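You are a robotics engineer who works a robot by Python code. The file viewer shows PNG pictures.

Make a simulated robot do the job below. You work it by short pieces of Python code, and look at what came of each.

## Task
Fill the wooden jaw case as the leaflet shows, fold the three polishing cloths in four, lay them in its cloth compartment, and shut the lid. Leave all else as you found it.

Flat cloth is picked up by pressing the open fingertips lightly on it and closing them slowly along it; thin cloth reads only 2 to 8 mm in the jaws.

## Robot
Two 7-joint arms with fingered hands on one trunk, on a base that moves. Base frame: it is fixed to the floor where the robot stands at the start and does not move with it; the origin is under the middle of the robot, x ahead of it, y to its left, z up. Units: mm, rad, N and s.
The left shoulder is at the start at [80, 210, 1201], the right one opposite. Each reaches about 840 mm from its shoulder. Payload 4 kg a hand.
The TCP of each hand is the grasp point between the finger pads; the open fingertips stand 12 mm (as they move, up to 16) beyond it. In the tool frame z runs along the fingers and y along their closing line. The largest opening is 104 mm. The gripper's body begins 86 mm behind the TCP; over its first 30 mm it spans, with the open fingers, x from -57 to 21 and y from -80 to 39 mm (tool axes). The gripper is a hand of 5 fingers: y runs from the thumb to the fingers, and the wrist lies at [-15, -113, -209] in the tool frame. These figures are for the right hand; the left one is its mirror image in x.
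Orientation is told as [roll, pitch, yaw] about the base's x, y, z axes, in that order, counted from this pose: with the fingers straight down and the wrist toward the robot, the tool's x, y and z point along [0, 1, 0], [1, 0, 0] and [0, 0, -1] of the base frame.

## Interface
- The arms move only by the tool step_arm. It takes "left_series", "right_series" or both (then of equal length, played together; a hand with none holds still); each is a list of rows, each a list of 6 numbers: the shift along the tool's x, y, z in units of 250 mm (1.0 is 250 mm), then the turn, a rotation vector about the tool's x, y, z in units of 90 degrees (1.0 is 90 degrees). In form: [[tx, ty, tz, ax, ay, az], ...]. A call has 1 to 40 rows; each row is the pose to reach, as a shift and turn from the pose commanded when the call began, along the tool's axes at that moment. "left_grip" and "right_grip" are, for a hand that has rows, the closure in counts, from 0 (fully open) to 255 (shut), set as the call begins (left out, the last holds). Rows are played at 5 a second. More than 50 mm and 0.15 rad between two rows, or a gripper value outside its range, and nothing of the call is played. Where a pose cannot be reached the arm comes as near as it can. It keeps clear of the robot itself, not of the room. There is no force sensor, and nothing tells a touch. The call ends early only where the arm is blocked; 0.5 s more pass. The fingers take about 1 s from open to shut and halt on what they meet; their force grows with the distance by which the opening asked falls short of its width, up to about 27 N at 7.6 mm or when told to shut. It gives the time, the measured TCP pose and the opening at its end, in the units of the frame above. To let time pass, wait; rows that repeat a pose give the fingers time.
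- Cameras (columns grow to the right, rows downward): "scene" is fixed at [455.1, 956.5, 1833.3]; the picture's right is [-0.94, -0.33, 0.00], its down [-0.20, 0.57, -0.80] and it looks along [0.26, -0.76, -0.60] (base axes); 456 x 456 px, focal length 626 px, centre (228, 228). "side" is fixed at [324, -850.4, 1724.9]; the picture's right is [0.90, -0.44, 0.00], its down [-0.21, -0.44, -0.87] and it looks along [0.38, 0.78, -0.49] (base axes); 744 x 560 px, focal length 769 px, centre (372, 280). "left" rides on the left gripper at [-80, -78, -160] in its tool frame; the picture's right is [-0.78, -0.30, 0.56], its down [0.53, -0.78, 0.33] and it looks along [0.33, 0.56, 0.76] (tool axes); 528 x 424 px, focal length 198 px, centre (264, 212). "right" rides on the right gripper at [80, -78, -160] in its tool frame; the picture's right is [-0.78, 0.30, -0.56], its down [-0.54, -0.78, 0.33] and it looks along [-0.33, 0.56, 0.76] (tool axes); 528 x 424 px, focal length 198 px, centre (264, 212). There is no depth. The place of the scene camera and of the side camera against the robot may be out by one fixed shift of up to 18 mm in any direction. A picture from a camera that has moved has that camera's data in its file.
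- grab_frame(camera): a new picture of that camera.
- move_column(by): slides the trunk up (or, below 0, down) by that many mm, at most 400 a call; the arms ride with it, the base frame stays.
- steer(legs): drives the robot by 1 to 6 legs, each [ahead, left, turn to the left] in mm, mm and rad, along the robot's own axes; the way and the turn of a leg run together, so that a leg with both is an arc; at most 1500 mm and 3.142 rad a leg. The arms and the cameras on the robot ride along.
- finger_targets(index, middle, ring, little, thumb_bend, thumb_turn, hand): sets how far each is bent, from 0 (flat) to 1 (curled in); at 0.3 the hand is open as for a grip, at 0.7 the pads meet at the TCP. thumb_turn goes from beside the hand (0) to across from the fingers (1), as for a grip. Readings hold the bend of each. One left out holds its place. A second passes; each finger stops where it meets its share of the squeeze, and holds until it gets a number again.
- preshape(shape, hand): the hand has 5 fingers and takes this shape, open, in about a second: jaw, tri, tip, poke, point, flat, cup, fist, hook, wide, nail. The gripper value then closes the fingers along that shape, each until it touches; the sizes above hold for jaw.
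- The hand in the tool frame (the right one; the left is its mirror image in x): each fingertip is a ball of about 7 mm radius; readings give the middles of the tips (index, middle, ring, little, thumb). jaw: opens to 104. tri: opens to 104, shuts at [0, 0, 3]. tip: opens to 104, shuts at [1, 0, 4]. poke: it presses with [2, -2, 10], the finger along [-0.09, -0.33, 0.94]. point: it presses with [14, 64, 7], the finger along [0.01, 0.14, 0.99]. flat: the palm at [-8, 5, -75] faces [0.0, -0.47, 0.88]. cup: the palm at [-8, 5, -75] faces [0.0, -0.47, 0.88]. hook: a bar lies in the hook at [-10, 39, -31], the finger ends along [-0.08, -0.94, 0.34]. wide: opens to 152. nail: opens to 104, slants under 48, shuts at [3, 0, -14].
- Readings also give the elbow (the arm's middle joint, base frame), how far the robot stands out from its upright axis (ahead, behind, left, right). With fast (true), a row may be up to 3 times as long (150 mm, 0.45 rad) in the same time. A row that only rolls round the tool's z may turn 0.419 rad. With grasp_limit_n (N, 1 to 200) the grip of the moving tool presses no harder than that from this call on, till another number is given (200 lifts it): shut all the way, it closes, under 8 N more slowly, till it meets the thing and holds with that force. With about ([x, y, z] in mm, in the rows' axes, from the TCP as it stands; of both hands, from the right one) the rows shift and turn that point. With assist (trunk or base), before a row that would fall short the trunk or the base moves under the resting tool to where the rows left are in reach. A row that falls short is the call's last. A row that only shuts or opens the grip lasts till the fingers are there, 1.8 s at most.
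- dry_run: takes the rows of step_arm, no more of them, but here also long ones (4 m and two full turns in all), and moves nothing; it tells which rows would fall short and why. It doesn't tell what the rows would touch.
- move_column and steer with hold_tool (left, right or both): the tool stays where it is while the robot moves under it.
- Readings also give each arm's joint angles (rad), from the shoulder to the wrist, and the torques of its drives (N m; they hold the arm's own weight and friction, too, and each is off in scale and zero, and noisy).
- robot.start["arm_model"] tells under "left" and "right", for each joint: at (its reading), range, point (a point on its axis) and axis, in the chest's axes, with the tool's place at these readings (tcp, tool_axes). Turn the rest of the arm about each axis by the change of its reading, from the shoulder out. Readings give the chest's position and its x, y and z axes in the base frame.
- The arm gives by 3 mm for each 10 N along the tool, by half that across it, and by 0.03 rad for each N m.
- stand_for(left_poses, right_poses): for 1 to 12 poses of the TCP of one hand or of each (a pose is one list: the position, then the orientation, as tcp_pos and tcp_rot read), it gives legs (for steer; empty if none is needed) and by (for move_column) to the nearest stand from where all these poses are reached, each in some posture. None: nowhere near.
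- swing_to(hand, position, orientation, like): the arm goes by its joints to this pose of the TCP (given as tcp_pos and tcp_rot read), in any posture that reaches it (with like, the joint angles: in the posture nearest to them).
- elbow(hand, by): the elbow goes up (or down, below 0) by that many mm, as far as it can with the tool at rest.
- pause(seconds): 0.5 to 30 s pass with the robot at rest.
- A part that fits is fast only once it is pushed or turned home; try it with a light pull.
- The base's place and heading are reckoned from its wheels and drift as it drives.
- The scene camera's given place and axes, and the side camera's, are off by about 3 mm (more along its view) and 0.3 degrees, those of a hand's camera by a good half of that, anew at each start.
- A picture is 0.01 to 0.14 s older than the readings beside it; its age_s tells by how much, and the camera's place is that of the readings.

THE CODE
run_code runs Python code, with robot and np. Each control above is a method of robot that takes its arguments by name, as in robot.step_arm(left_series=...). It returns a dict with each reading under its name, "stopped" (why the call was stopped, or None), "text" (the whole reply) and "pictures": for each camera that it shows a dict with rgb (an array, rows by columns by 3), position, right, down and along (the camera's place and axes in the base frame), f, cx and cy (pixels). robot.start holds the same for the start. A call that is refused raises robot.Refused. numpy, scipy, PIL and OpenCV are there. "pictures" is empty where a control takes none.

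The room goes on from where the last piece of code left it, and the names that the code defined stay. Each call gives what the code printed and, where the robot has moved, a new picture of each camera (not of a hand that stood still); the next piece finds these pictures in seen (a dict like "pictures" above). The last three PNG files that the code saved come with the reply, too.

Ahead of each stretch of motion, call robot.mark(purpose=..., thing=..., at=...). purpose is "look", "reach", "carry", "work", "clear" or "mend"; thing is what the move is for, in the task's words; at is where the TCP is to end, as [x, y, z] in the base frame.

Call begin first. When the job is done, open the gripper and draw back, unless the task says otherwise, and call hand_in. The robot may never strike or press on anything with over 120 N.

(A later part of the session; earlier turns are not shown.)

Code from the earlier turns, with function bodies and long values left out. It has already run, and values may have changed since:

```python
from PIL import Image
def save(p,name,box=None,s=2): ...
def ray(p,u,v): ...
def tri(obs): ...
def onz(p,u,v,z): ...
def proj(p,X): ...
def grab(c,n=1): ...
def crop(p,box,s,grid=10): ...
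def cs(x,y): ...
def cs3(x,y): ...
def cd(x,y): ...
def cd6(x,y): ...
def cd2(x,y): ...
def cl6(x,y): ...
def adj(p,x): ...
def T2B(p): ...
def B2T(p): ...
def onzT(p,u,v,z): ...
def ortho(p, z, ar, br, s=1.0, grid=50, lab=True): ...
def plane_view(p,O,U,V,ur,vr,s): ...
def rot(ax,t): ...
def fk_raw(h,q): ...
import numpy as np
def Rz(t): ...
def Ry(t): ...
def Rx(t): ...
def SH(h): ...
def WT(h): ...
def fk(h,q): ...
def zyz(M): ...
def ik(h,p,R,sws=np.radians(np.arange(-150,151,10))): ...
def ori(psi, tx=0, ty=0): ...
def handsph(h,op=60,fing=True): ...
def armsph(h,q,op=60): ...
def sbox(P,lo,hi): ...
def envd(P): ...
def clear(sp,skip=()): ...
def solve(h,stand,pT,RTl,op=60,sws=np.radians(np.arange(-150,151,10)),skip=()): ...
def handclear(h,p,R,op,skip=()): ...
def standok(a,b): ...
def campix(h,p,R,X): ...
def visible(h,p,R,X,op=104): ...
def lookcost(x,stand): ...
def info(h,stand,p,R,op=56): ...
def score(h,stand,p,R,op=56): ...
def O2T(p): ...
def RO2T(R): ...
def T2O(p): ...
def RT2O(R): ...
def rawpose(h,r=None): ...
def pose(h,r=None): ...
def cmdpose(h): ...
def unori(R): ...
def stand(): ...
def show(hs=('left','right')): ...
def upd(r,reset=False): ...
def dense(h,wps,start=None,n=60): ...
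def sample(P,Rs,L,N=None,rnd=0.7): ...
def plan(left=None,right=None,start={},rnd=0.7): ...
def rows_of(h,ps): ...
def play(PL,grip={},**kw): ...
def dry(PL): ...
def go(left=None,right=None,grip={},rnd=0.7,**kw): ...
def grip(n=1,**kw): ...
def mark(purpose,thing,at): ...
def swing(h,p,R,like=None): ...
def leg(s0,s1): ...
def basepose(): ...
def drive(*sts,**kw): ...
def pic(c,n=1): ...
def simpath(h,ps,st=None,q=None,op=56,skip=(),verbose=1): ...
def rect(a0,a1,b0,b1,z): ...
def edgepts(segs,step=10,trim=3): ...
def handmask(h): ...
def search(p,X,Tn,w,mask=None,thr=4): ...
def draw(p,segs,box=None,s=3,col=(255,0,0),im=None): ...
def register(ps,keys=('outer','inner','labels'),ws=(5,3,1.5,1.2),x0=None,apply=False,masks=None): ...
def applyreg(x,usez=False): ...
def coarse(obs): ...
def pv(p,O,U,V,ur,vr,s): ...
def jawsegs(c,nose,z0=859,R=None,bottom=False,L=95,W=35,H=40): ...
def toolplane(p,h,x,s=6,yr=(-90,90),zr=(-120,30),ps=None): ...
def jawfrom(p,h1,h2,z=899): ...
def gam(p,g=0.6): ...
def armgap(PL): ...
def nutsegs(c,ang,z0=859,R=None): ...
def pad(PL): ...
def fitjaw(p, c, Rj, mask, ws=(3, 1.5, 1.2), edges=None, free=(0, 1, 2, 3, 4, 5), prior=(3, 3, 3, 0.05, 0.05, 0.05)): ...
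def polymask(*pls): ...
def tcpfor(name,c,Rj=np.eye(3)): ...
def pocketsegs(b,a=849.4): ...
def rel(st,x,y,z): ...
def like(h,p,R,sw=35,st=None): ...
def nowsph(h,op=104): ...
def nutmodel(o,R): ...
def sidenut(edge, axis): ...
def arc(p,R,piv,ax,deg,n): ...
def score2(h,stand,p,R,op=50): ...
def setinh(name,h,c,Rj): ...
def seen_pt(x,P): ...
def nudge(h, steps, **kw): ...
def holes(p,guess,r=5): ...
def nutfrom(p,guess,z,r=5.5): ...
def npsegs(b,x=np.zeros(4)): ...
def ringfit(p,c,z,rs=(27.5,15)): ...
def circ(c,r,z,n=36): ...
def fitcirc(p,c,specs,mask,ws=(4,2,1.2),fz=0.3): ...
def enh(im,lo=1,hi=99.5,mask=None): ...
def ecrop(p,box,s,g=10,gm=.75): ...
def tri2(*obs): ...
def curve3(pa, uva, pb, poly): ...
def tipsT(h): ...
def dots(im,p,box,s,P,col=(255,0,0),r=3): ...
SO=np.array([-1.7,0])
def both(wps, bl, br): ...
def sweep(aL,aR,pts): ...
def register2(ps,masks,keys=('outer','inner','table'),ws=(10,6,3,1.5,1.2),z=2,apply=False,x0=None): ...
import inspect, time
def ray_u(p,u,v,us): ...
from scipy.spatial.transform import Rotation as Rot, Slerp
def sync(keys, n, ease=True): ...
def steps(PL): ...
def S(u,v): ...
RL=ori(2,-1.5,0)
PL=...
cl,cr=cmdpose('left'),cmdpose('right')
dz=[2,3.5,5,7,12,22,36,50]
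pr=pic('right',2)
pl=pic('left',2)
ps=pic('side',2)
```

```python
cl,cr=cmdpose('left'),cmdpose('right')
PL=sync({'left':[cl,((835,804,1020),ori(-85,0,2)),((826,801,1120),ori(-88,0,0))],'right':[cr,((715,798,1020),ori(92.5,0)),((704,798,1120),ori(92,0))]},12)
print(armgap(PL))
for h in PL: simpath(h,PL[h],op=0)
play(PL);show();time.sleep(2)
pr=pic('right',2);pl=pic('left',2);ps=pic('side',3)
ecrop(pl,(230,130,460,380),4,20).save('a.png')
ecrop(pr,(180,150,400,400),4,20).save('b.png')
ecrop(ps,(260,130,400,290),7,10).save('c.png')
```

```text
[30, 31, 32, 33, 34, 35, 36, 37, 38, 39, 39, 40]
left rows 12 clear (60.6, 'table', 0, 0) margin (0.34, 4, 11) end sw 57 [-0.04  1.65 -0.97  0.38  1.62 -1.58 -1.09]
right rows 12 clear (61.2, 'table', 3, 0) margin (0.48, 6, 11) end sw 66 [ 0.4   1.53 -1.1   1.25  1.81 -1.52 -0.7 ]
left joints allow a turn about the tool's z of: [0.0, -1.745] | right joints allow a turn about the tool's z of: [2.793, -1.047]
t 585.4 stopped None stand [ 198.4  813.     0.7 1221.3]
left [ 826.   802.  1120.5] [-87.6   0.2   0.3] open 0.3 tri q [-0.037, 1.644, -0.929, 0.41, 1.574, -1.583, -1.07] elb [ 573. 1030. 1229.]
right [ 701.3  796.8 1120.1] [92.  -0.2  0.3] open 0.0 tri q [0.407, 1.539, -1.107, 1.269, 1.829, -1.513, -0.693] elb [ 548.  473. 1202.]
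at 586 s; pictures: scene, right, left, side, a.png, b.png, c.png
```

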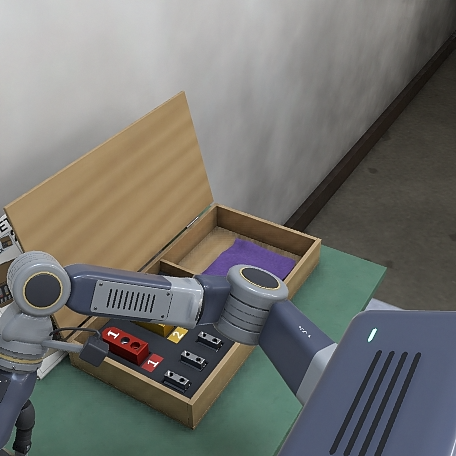

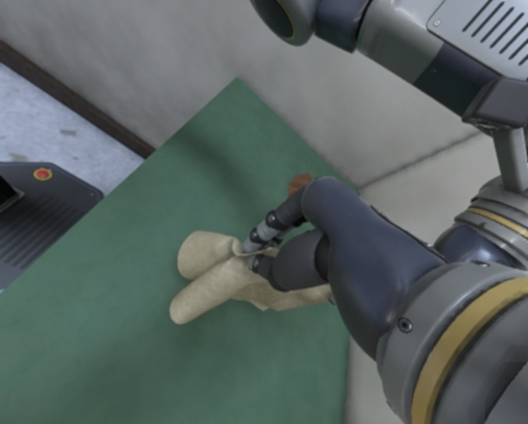

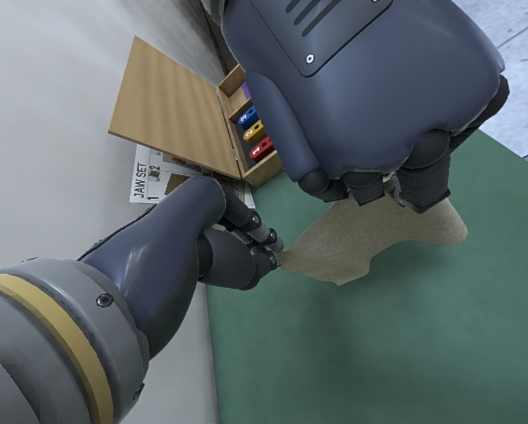

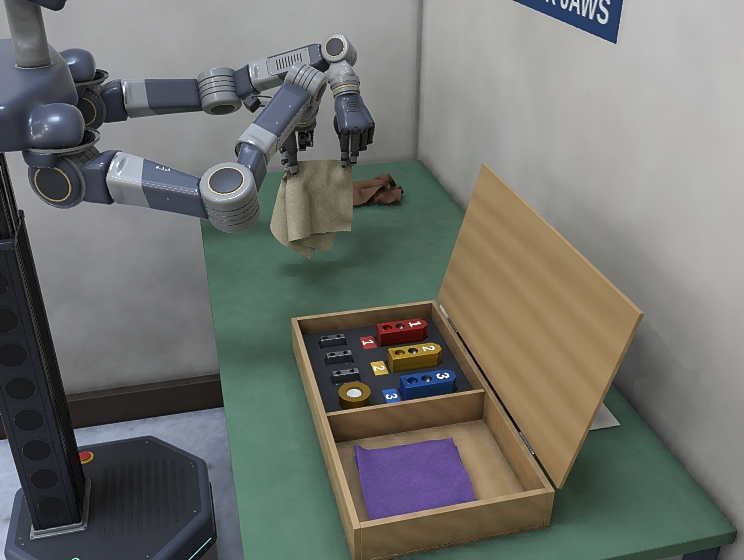

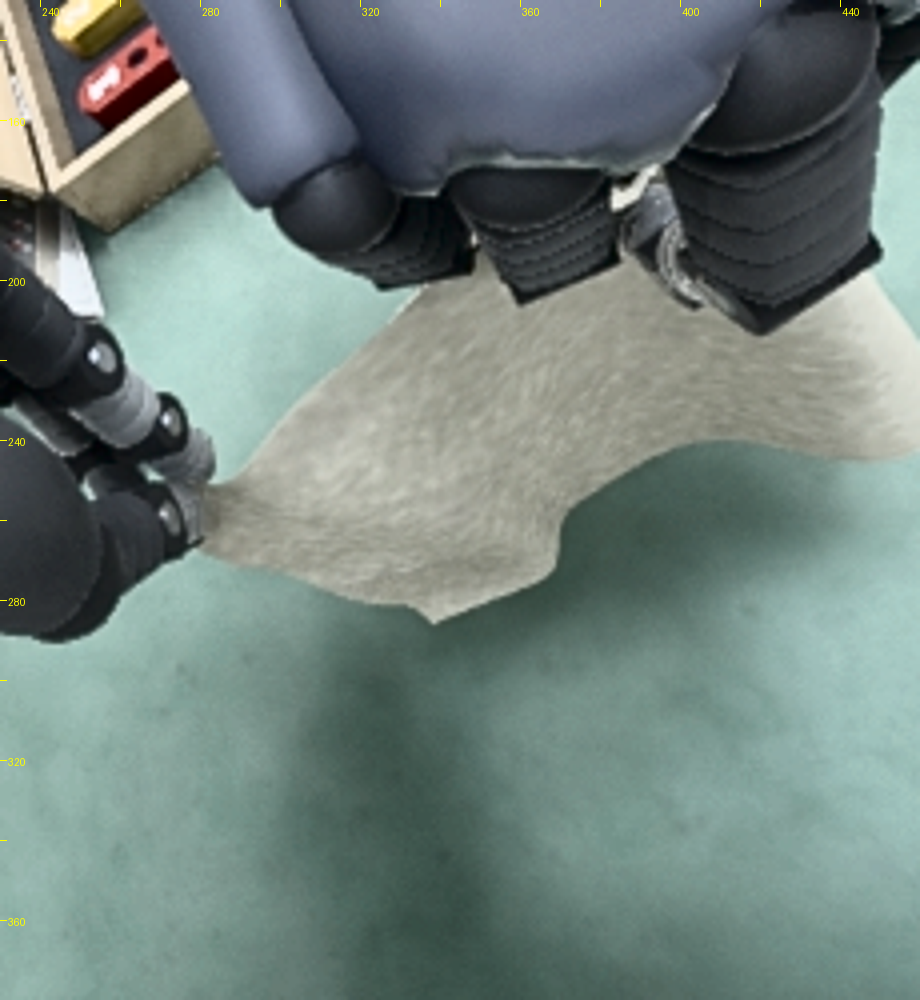

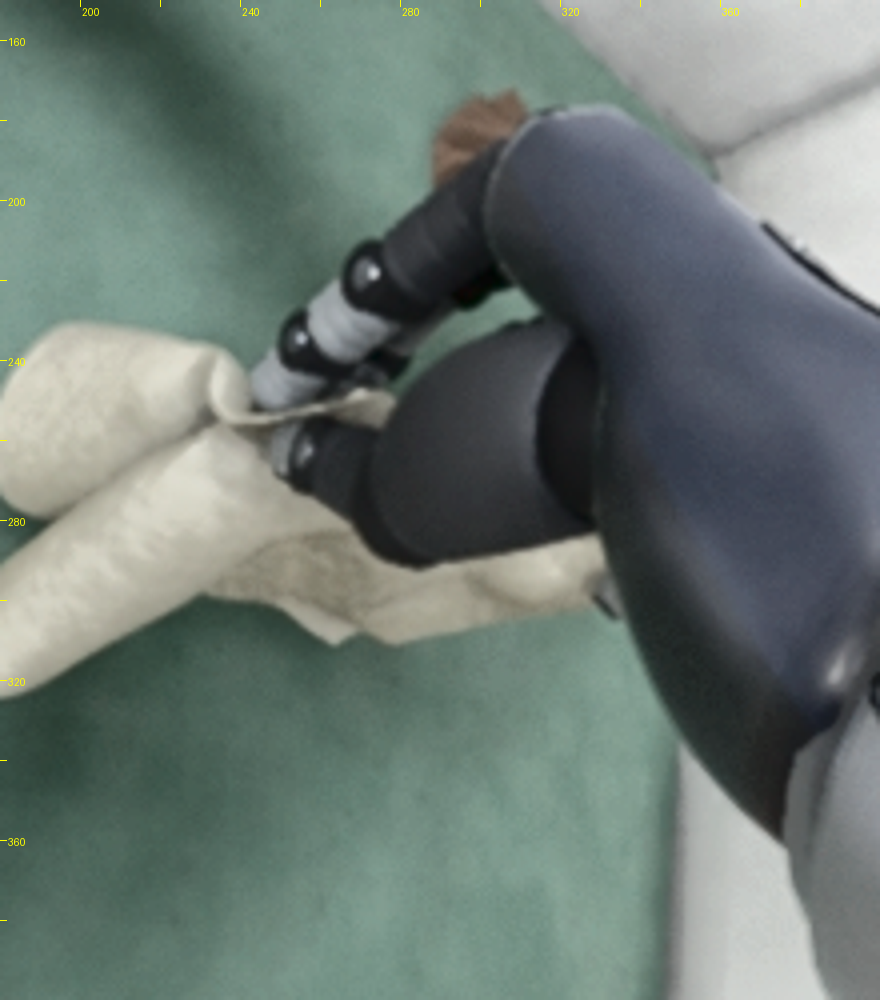

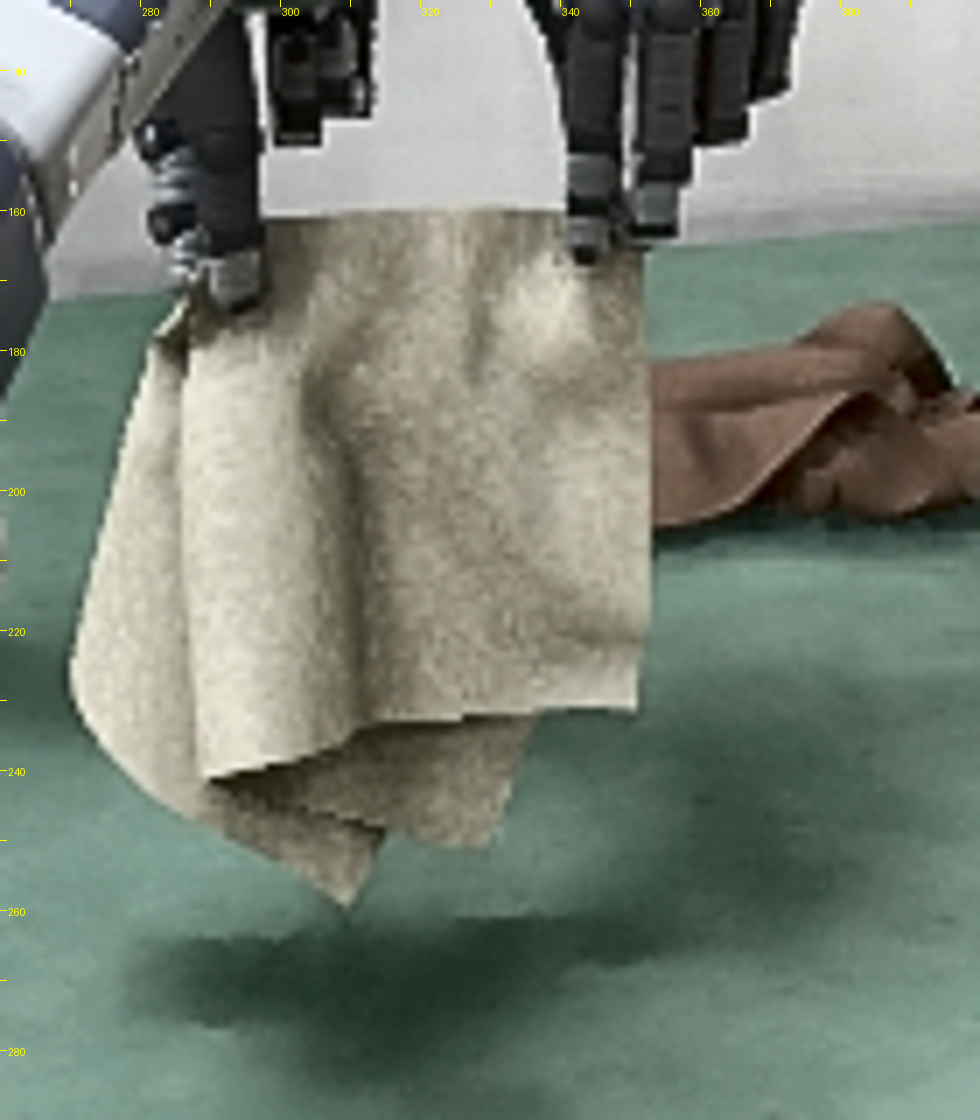

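```python
def S(u,v): return (ps,u+SO[0],v+SO[1])
ps=pic('side',4);pr=pic('right',4);pl=pic('left',3)
tri2(S(351,231.5),(pr,279,311))
tri2(S(330,251),(pr,263,311))
tri2(S(289.5,241),(pr,178,324))
tri2(S(270,228),(pr,180,270))
cl,cr=cmdpose('left'),cmdpose('right')
def Ry(d):return Rot.from_euler('y',d,degrees=True).as_matrix()
for M,ang,ar,al in [((600,797,1170),45,45,45),((560,797,1170),60,55,55),((600,797,1170),50,35,45),((620,797,1170),50,25,40),((600,797,1130),60,40,60)]:
    M=np.array(M,float)
    L=M+Ry(ang)@np.array([122,3,0])
    PL=sync({'left':[cl,(L,Ry(al)@cl[1])],'right':[cr,(M,Ry(ar)@cr[1])]},12)
    print(M,ang,L.round(0),armgap(PL))
    for h in PL: simpath(h,PL[h],op=0)
```

```text
[837.9 789.3 964.3] miss [14.5, 14.5]
[801.7 778.3 937. ] miss [33.4, 33.4]
[686.4 717.  985.5] miss [10.6, 10.6]
[652.7 772.  993.4] miss [10.9, 10.9]
[ 600.  797. 1170.] 45 [ 686.  800. 1084.] [213, 207, 199, 191, 182, 173, 165, 158, 151, 146, 143, 140]
jump at 0 [-0.7   0.46 -0.13 -0.04  0.11  0.04  0.38]
left rows 12 clear (158.7, 'table', 35, 11) margin (0.06, 2, 0) end sw 66 [-0.79  1.89 -1.16  0.44  2.02 -1.71 -0.3 ]
jump at 0 [-1.25  0.45 -0.35 -0.03  0.16  0.29 -0.03]
right rows 12 clear (148.3, 'table', 35, 1) margin (0.18, 2, 1) end sw 84 [-0.85  1.88 -1.47  1.08  2.35 -1.62 -0.35]
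[ 560.  797. 1170.] 60 [ 621.  800. 1064.] [211, 203, 193, 183, 172, 162, 153, 145, 140, 136, 133, 132]
jump at 0 [-0.73  0.44 -0.18 -0.02  0.16  0.08  0.4 ]
left rows 12 clear (156.6, 'table', 35, 6) margin (0.08, 2, 0) end sw 69 [-0.88  1.82 -1.23  0.81  2.1  -1.62 -0.2 ]
jump at 0 [-1.25  0.45 -0.35 -0.03  0.16  0.28 -0.03]
right rows 12 clear (148.3, 'table', 35, 1) margin (0.18, 2, 0) end sw 84 [-0.83  1.82 -1.47  1.21  2.44 -1.67 -0.28]
[ 600.  797. 1170.] 50 [ 678.  800. 1077.] [213, 208, 201, 193, 185, 177, 169, 163, 157, 152, 148, 146]
jump at 0 [-0.72  0.43 -0.18 -0.03  0.16  0.08  0.38]
left rows 12 clear (158.1, 'table', 35, 11) margin (0.09, 2, 0) end sw 66 [-0.83  1.91 -1.17  0.53  2.01 -1.67 -0.27]
jump at 0 [-1.25  0.45 -0.35 -0.02  0.16  0.3  -0.04]
right rows 12 clear (147.9, 'table', 35, 1) margin (0.17, 2, 0) end sw 87 [-0.85  1.92 -1.51  1.19  2.3  -1.56 -0.44]
[ 620.  797. 1170.] 50 [ 698.  800. 1077.] [214, 210, 204, 198, 192, 185, 179, 173, 168, 163, 160, 157]
jump at 0 [-0.72  0.43 -0.18 -0.04  0.16  0.08  0.38]
left rows 12 clear (158.6, 'table', 35, 11) margin (0.09, 2, 0) end sw 66 [-0.8   1.9  -1.16  0.45  1.97 -1.68 -0.34]
jump at 0 [-1.25  0.45 -0.35 -0.02  0.15  0.3  -0.04]
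right rows 12 clear (147.8, 'table', 35, 4) margin (0.17, 2, 0) end sw 87 [-0.85  1.99 -1.5   1.21  2.21 -1.5  -0.51]
[ 600.  797. 1130.] 60 [ 661.  800. 1024.] [212, 206, 200, 194, 187, 181, 175, 170, 166, 162, 160, 159]
jump at 0 [-0.69  0.44 -0.13 -0.05  0.11  0.04  0.37]
left rows 12 clear (160.7, 'table', 35, 0) margin (0.08, 2, 0) end sw 60 [-0.52  1.59 -1.05  0.24  2.   -1.91 -0.43]
jump at 0 [-1.25  0.44 -0.35 -0.02  0.16  0.3  -0.04]
right rows 12 clear (148.4, 'table', 35, 0) margin (0.18, 2, 0) end sw 84 [-0.83  1.83 -1.47  1.17  2.25 -1.57 -0.44]
at 586 s; pictures: none, as the robot has not moved
```

```python
import dis
def Ry(t):
    c,s=np.cos(t),np.sin(t);return np.array([[c,0,s],[0,1,0],[-s,0,c]])
print(Rz(.1).round(3),Rx(.1).round(3))
names=set()
for k,v in list(globals().items()):
    if inspect.isfunction(v):
        def rec(co):
            for i in dis.get_instructions(co):
                if i.opname=='LOAD_GLOBAL':names.add(i.argval)
            for c in co.co_consts:
                if inspect.iscode(c):rec(c)
        rec(v.__code__)
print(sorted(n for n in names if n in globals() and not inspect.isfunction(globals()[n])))
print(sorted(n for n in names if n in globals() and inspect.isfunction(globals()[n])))
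print(unori(cmdpose('left')[1]),unori(ori(10,-20,30)))
cl,cr=cmdpose('left'),cmdpose('right')
print(armgap({'left':[cl],'right':[cr]}));simpath('left',[cl],op=0)
```

```text
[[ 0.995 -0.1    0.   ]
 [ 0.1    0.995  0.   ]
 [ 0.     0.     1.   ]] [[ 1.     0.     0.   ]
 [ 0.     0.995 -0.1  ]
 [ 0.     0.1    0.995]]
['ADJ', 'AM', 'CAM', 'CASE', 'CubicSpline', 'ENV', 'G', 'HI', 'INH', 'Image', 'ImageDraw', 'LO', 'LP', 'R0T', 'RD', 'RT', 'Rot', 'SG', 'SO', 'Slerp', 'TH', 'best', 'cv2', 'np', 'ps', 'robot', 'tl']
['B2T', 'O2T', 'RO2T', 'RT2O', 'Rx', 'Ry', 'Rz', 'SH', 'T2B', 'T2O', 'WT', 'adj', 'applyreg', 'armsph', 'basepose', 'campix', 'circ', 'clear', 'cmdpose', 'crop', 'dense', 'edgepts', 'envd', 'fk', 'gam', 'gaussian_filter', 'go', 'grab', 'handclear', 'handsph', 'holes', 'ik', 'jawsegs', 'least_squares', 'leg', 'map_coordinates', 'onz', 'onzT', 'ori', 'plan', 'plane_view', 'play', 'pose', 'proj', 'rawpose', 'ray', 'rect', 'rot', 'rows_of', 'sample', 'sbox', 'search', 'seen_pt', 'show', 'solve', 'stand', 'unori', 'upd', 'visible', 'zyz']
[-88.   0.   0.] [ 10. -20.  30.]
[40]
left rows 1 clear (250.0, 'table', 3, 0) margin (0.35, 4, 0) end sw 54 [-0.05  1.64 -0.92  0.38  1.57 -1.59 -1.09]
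at 586 s; pictures: none, as the robot has not moved
```

```python
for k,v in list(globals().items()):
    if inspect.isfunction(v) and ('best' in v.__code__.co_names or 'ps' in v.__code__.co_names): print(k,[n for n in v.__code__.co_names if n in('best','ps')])
rd=np.radians
for M_,ang,ar,al in [((600,797,1170),45,45,45),((560,797,1170),60,55,55),((600,797,1170),50,35,45),((620,797,1170),50,25,40),((600,797,1130),60,40,60)]:
    M_=np.array(M_,float)
    L_=M_+Ry(rd(ang))@np.array([122,3,0])
    PL=sync({'left':[cl,(L_,Ry(rd(al))@cl[1])],'right':[cr,(M_,Ry(rd(ar))@cr[1])]},12)
    print(M_,ang,L_.round(0),armgap(PL))
    for h in PL: simpath(h,PL[h],op=0)
```

```text
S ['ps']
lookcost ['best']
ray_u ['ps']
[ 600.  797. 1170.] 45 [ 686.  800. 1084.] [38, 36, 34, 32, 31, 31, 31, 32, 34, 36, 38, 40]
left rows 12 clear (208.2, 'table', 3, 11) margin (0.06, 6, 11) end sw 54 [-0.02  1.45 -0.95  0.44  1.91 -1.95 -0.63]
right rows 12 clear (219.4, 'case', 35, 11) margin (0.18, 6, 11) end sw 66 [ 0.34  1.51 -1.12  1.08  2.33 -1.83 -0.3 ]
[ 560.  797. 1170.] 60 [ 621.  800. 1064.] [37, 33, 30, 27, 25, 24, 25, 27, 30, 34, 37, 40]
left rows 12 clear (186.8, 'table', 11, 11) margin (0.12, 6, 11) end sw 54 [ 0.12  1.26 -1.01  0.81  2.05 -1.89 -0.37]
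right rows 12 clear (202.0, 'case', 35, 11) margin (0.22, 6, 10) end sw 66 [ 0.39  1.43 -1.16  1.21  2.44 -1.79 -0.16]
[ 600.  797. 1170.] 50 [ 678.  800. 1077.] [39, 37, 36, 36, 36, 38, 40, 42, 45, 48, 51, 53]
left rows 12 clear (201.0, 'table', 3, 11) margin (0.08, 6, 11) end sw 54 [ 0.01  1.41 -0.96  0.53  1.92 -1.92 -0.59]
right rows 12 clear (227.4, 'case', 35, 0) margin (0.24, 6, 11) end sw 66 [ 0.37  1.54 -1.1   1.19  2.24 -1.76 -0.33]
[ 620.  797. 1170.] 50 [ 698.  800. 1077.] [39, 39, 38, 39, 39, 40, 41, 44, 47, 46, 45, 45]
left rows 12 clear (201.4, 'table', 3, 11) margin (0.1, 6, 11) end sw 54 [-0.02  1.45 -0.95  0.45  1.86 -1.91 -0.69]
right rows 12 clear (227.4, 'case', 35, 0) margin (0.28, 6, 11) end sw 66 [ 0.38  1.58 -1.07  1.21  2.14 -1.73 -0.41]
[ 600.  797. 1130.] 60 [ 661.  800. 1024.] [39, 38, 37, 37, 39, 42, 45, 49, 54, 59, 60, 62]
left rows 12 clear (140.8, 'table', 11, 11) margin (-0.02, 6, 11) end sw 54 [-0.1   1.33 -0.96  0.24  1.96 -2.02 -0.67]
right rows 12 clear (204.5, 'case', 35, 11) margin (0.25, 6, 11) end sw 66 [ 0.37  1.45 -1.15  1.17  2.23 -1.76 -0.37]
at 586 s; pictures: none, as the robot has not moved
```

```python
M_=np.array([590,797,1175.]);L_=M_+Ry(rd(48))@np.array([121,3,0])
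PL=sync({'left':[cl,(L_,Ry(rd(38))@cl[1])],'right':[cr,(M_,Ry(rd(45))@cr[1])]},12)
print(L_,armgap(PL),[int(np.linalg.norm(a[0]-b[0])) for a,b in zip(PL['left'],PL['right'])])
for h in PL: simpath(h,PL[h],op=0)
mark('mend','cream polishing cloth, catch the inner layer again',tuple(L_))
play(PL);show();time.sleep(3)
pr=pic('right',3);pl=pic('left',2);ps=pic('side',3)
ecrop(pl,(200,100,528,424),3,20).save('a.png')
ecrop(pr,(100,130,400,424),3,20).save('b.png')
ecrop(ps,(190,110,340,270),7,10).save('c.png')
```

```text
[ 670.965  800.    1085.079] [37, 34, 31, 28, 25, 23, 22, 23, 23, 25, 26, 27] [120, 117, 115, 113, 111, 111, 111, 112, 114, 116, 119, 121]
left rows 12 clear (210.1, 'table', 3, 11) margin (0.16, 6, 11) end sw 54 [ 0.09  1.39 -0.96  0.75  1.9  -1.85 -0.54]
right rows 12 clear (220.2, 'case', 35, 11) margin (0.2, 6, 11) end sw 66 [ 0.35  1.51 -1.12  1.13  2.34 -1.81 -0.27]
left joints allow a turn about the tool's z of: [0.349, -1.571] | right joints allow a turn about the tool's z of: [1.222, -0.524]
t 589.4 stopped None stand [ 198.4  813.1    0.7 1221.4]
left [ 670.5  800.2 1085.1] [-87.2   1.7 -37.9] open 0.3 tri q [0.079, 1.374, -0.89, 0.759, 1.829, -1.874, -0.52] elb [ 563. 1065. 1146.]
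right [ 590.8  797.7 1175.8] [92.9 -2.1 45.2] open 0.0 tri q [0.337, 1.485, -1.059, 1.133, 2.3, -1.833, -0.232] elb [ 556.  490. 1185.]
at 590 s; pictures: scene, right, left, side, a.png, b.png, c.png
```

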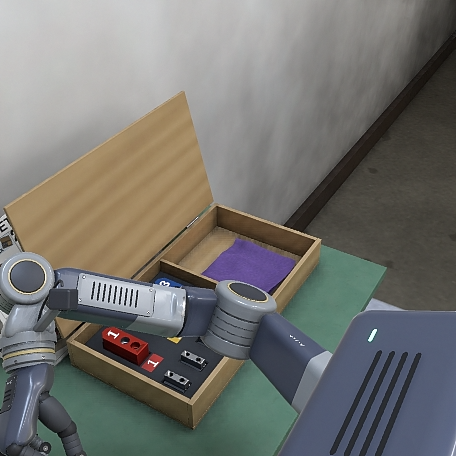

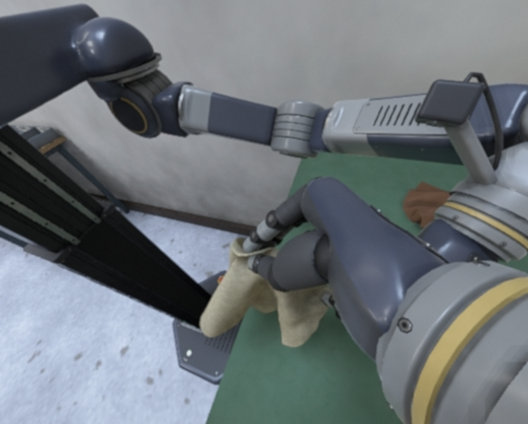

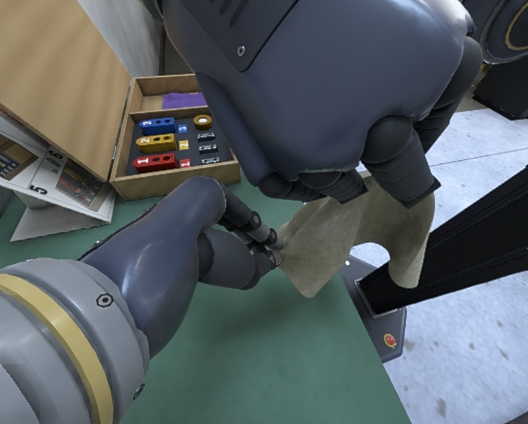

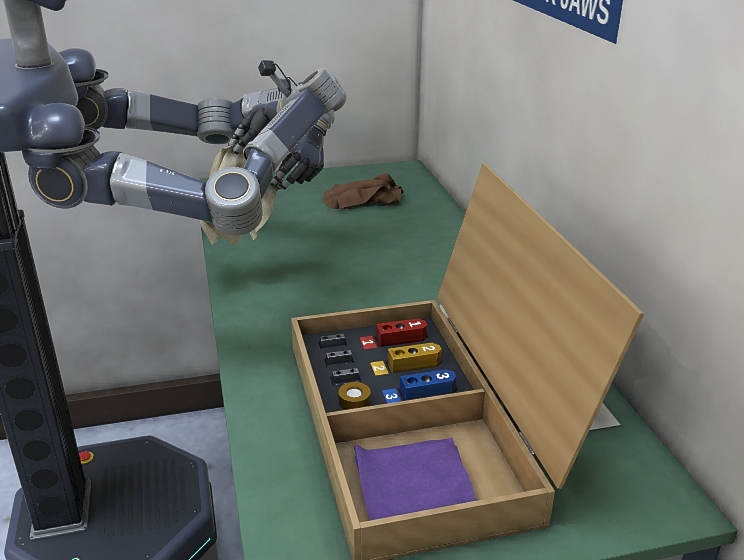

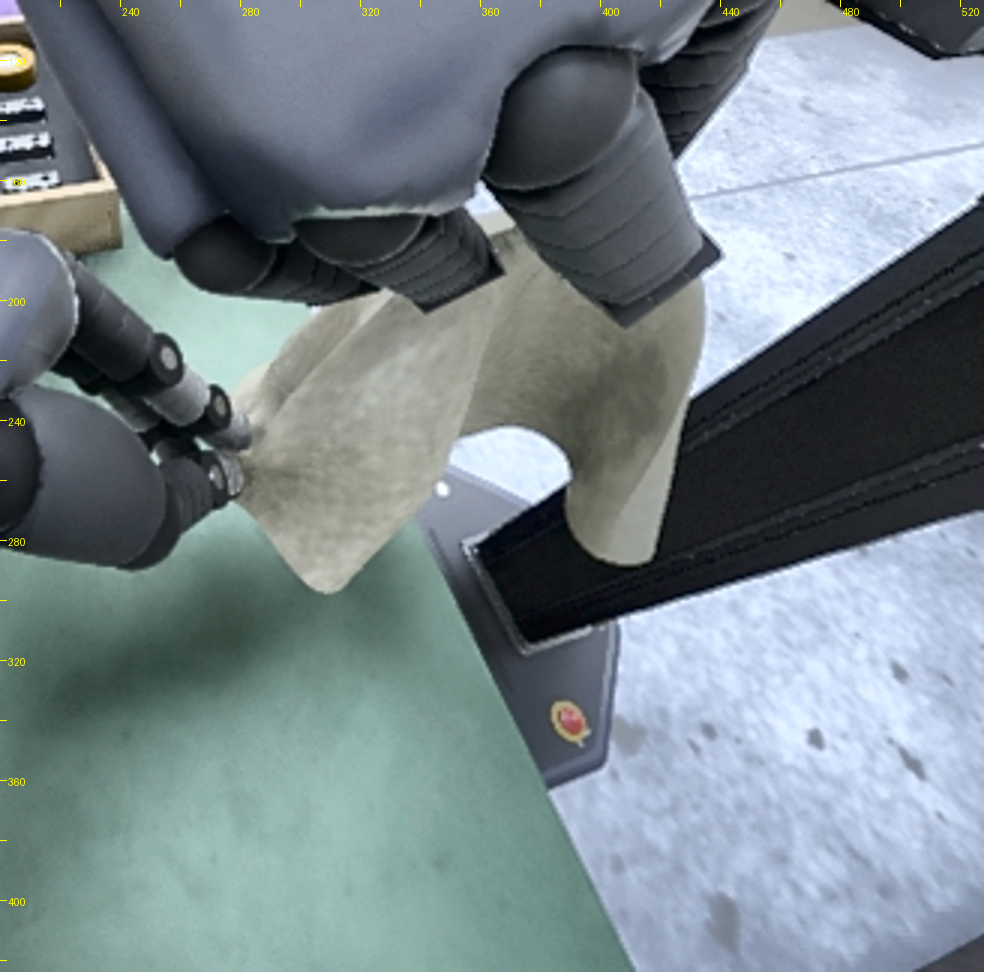

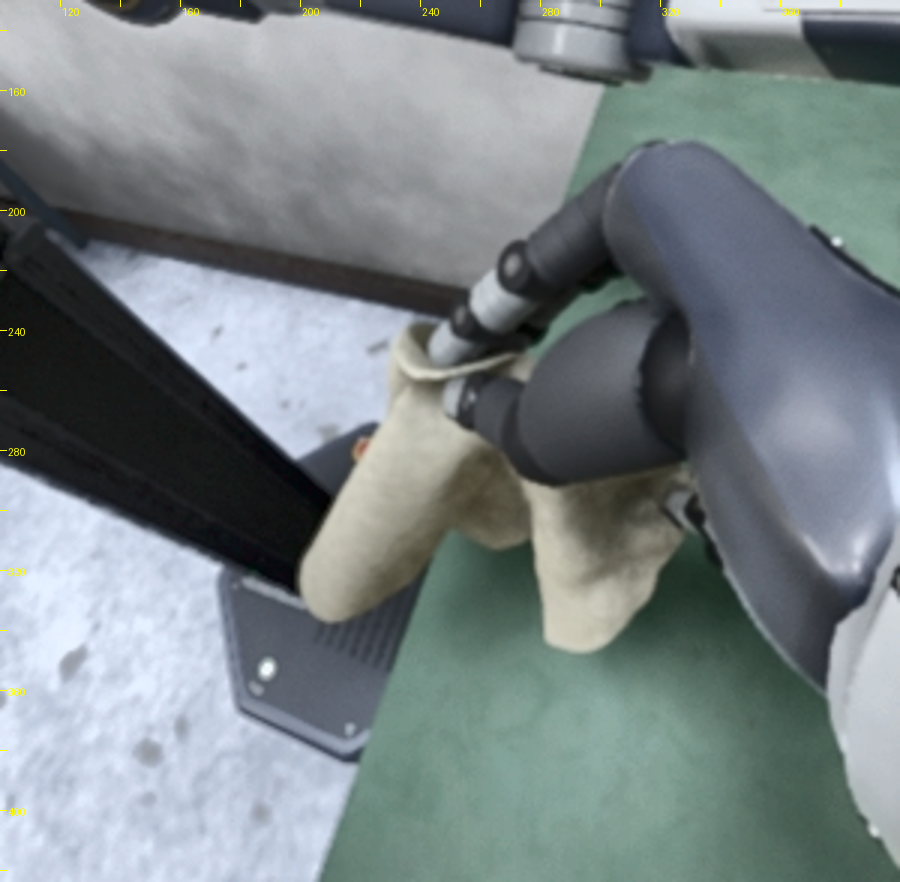

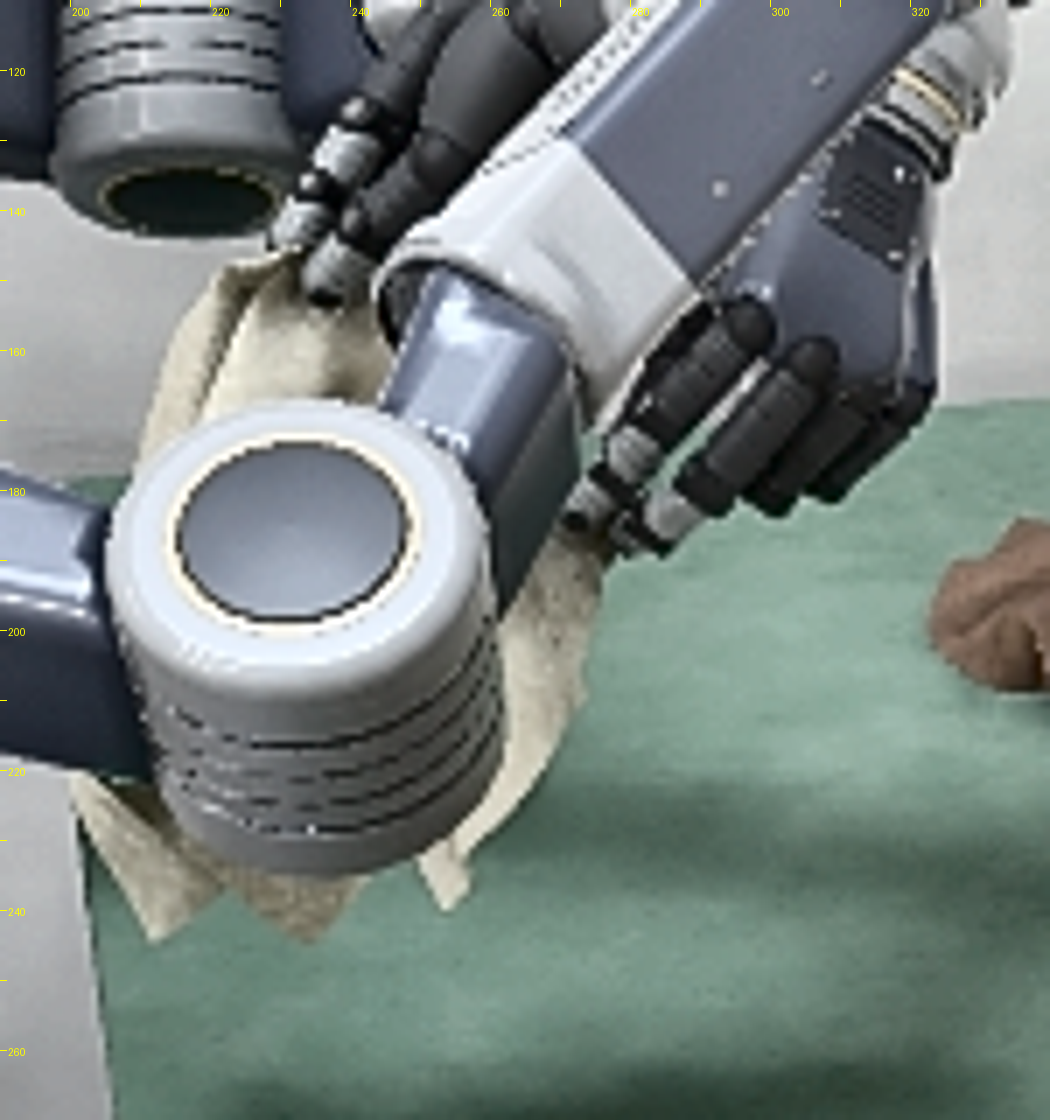

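```python
cl,cr=cmdpose('left'),cmdpose('right')
PL=sync({'left':[cl,((672,803,1088),cl[1]),((690,835,1140),ori(-95,0,-15)),((690,865,1220),ori(-122,6,25)),((680,885,1275),ori(-148,16,60))],
         'right':[cr,((612,772,1200),ori(88,0,45)),((660,700,1190),ori(70,0,52)),((720,690,1150),ori(55,0,62)),((760,740,1115),ori(48,0,70))]},24,ease=False)
steps(PL);print(armgap(PL))
for h in PL: simpath(h,PL[h],op=40)
```

```text
left max mm 14.8 max rad 0.14
right max mm 15.8 max rad 0.056
[29, 29, 29, 30, 32, 31, 23, 16, 23, 20, 28, 39, 47, 62, 79, 99, 115, 128, 140, 151, 163, 174, 183, 192]
left rows 24 clear (190.8, 'wall2', 35, 23) margin (0.13, 6, 5) end sw 36 [ 0.58  1.39 -0.56  1.58  1.87 -1.59 -1.74]
right rows 24 clear (123.5, 'lid', 28, 23) margin (0.13, 6, 5) end sw 66 [ 0.44  1.37 -1.19  0.6   2.44 -1.62 -0.19]
at 590 s; pictures: none, as the robot has not moved
```

```python
PL=sync({'left':[cl,((673,806,1087),cl[1]),((690,848,1135),ori(-95,0,-15)),((690,875,1220),ori(-122,6,25)),((680,885,1275),ori(-148,16,60))],
         'right':[cr,((608,755,1200),ori(86,0,45)),((655,675,1190),ori(68,0,52)),((720,680,1150),ori(55,0,62)),((760,740,1115),ori(48,0,70))]},24,ease=False)
g=armgap(PL);print(g);steps(PL)
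assert min(g)>20
mark('mend','cream polishing cloth, hang it to fold afresh',(680,885,1275))
play(PL,{'right':150});show();time.sleep(3.5)
ps=pic('side',3);pr=pic('right',3);pl=pic('left',2)
ecrop(ps,(200,50,360,280),5,10).save('a.png')
Image.fromarray(gam(pr,.75)['rgb']).resize((1056,848),Image.BICUBIC).save('b.png')
Image.fromarray(gam(pl,.75)['rgb']).resize((1056,848),Image.BICUBIC).save('c.png')
```

```text
[30, 31, 34, 36, 38, 38, 34, 40, 47, 53, 67, 76, 84, 97, 109, 122, 136, 145, 153, 161, 169, 178, 185, 192]
left max mm 15.6 max rad 0.14
right max mm 16.8 max rad 0.056
left joints allow a turn about the tool's z of: [1.92, -4.363] | right joints allow a turn about the tool's z of: [1.396, -0.524]
t 595.8 stopped None stand [ 198.1  813.3    0.7 1221.7]
left [ 678.4  884.1 1273.5] [-147.5   16.    60.2] open 0.3 tri q [0.55, 1.365, -0.51, 1.595, 1.824, -1.628, -1.714] elb [ 513. 1187. 1142.]
right [ 758.9  742.1 1117.9] [47.7  0.3 70.2] open 43.5 tri q [0.421, 1.328, -1.04, 0.611, 2.297, -1.646, -0.147] elb [ 538.  475. 1140.]
at 598 s; pictures: scene, right, left, side, a.png, b.png, c.png
```

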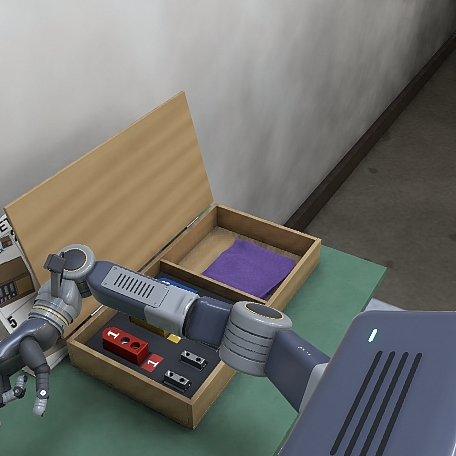

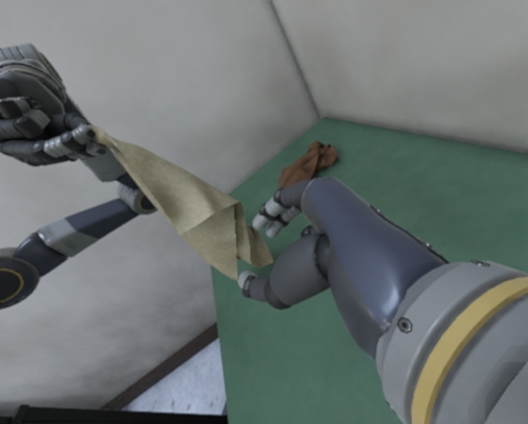

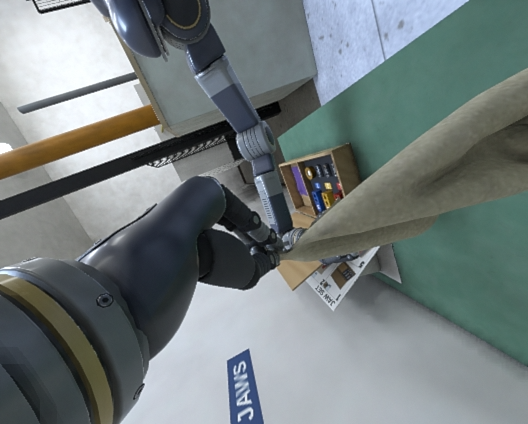

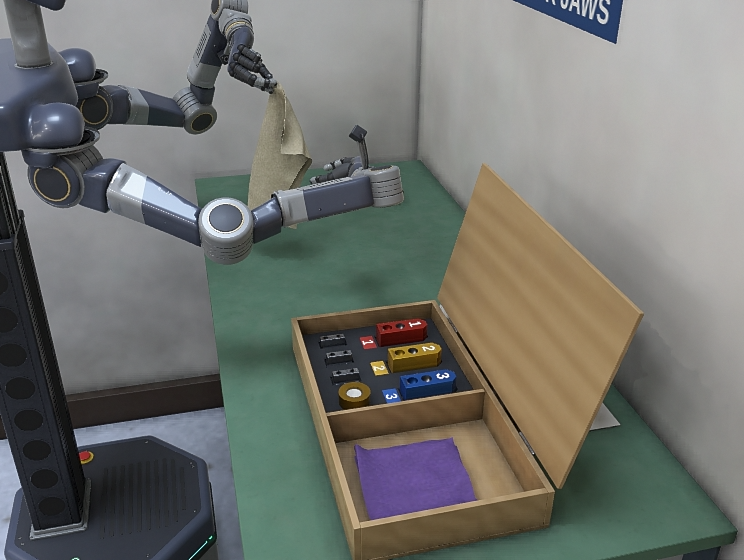

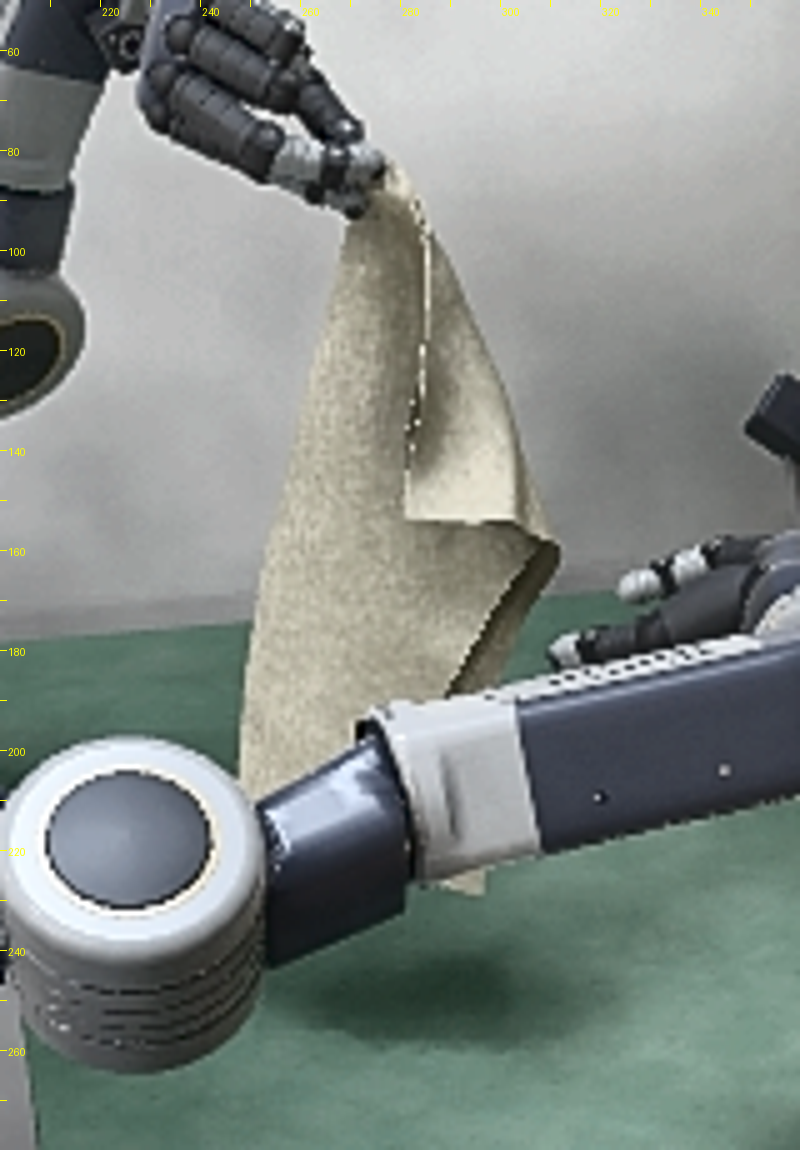

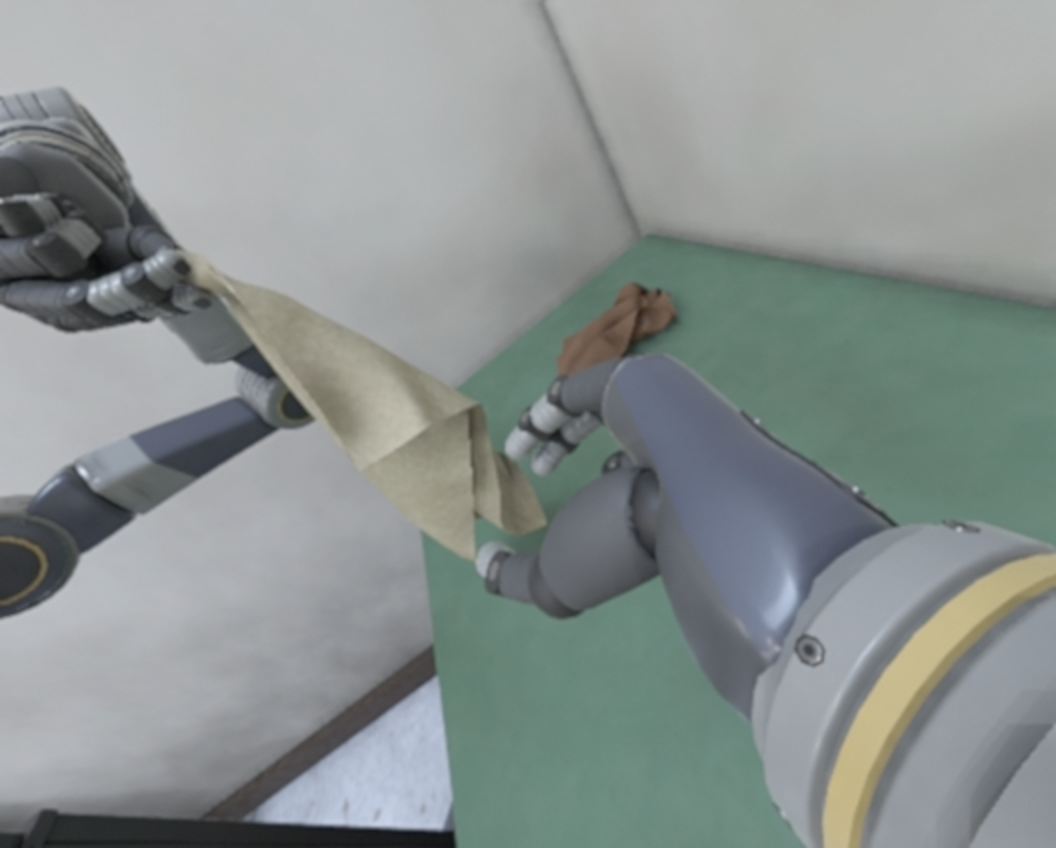

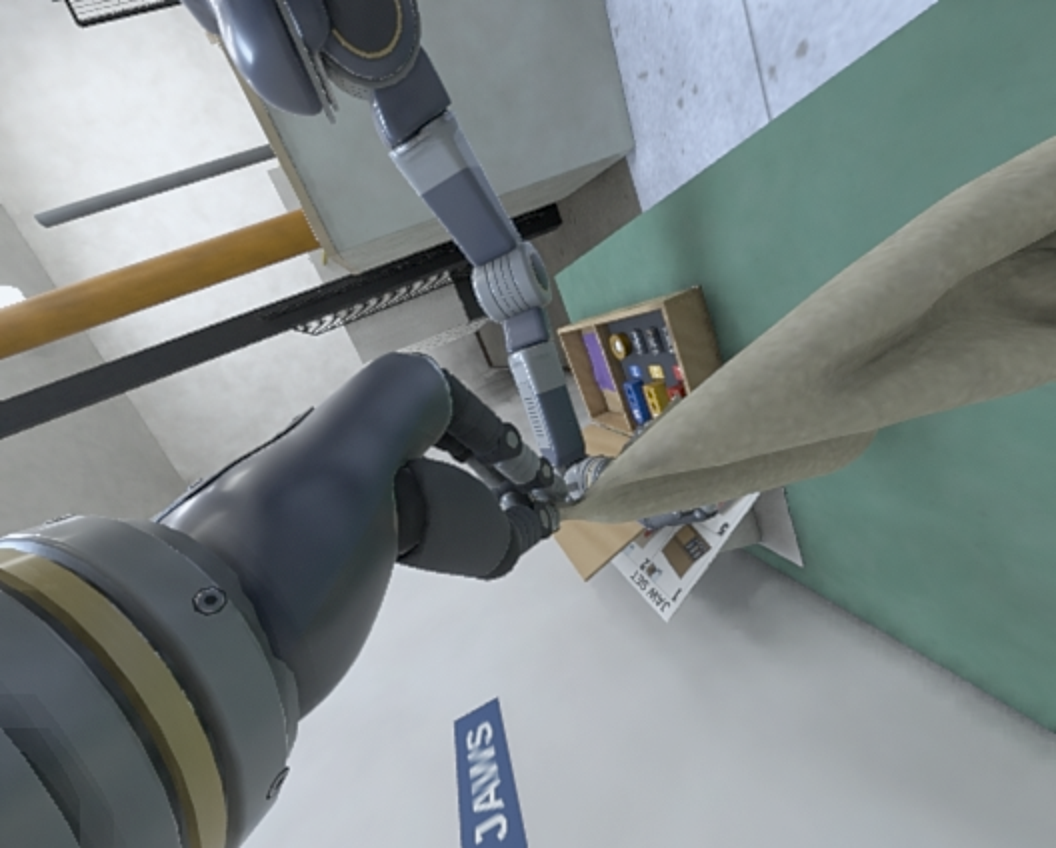

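```python
ps=pic('side',5);pr=pic('right',5)
def S(u,v): return (ps,u+SO[0],v+SO[1])
ecrop(ps,(255,75,325,195),11,10).save('a.png')
ecrop(pr,(80,115,290,295),6,10).save('b.png')
tri2(S(281,153.7),(pr,181,235))
tri2(S(303,154),(pr,222,208))
tri2(S(311.5,159),(pr,240,202))
tri2(S(296.5,228.5),(pr,272,261))
```

```text
[ 681.4  821.  1142.4] miss [0.1, 0.1]
[ 734.4  849.8 1124.3] miss [2.7, 2.7]
[ 755.9  865.1 1105.4] miss [2.7, 2.7]
[715.6 889.7 928.6] miss [0.7, 0.7]
at 598 s; pictures: a.png, b.png
```

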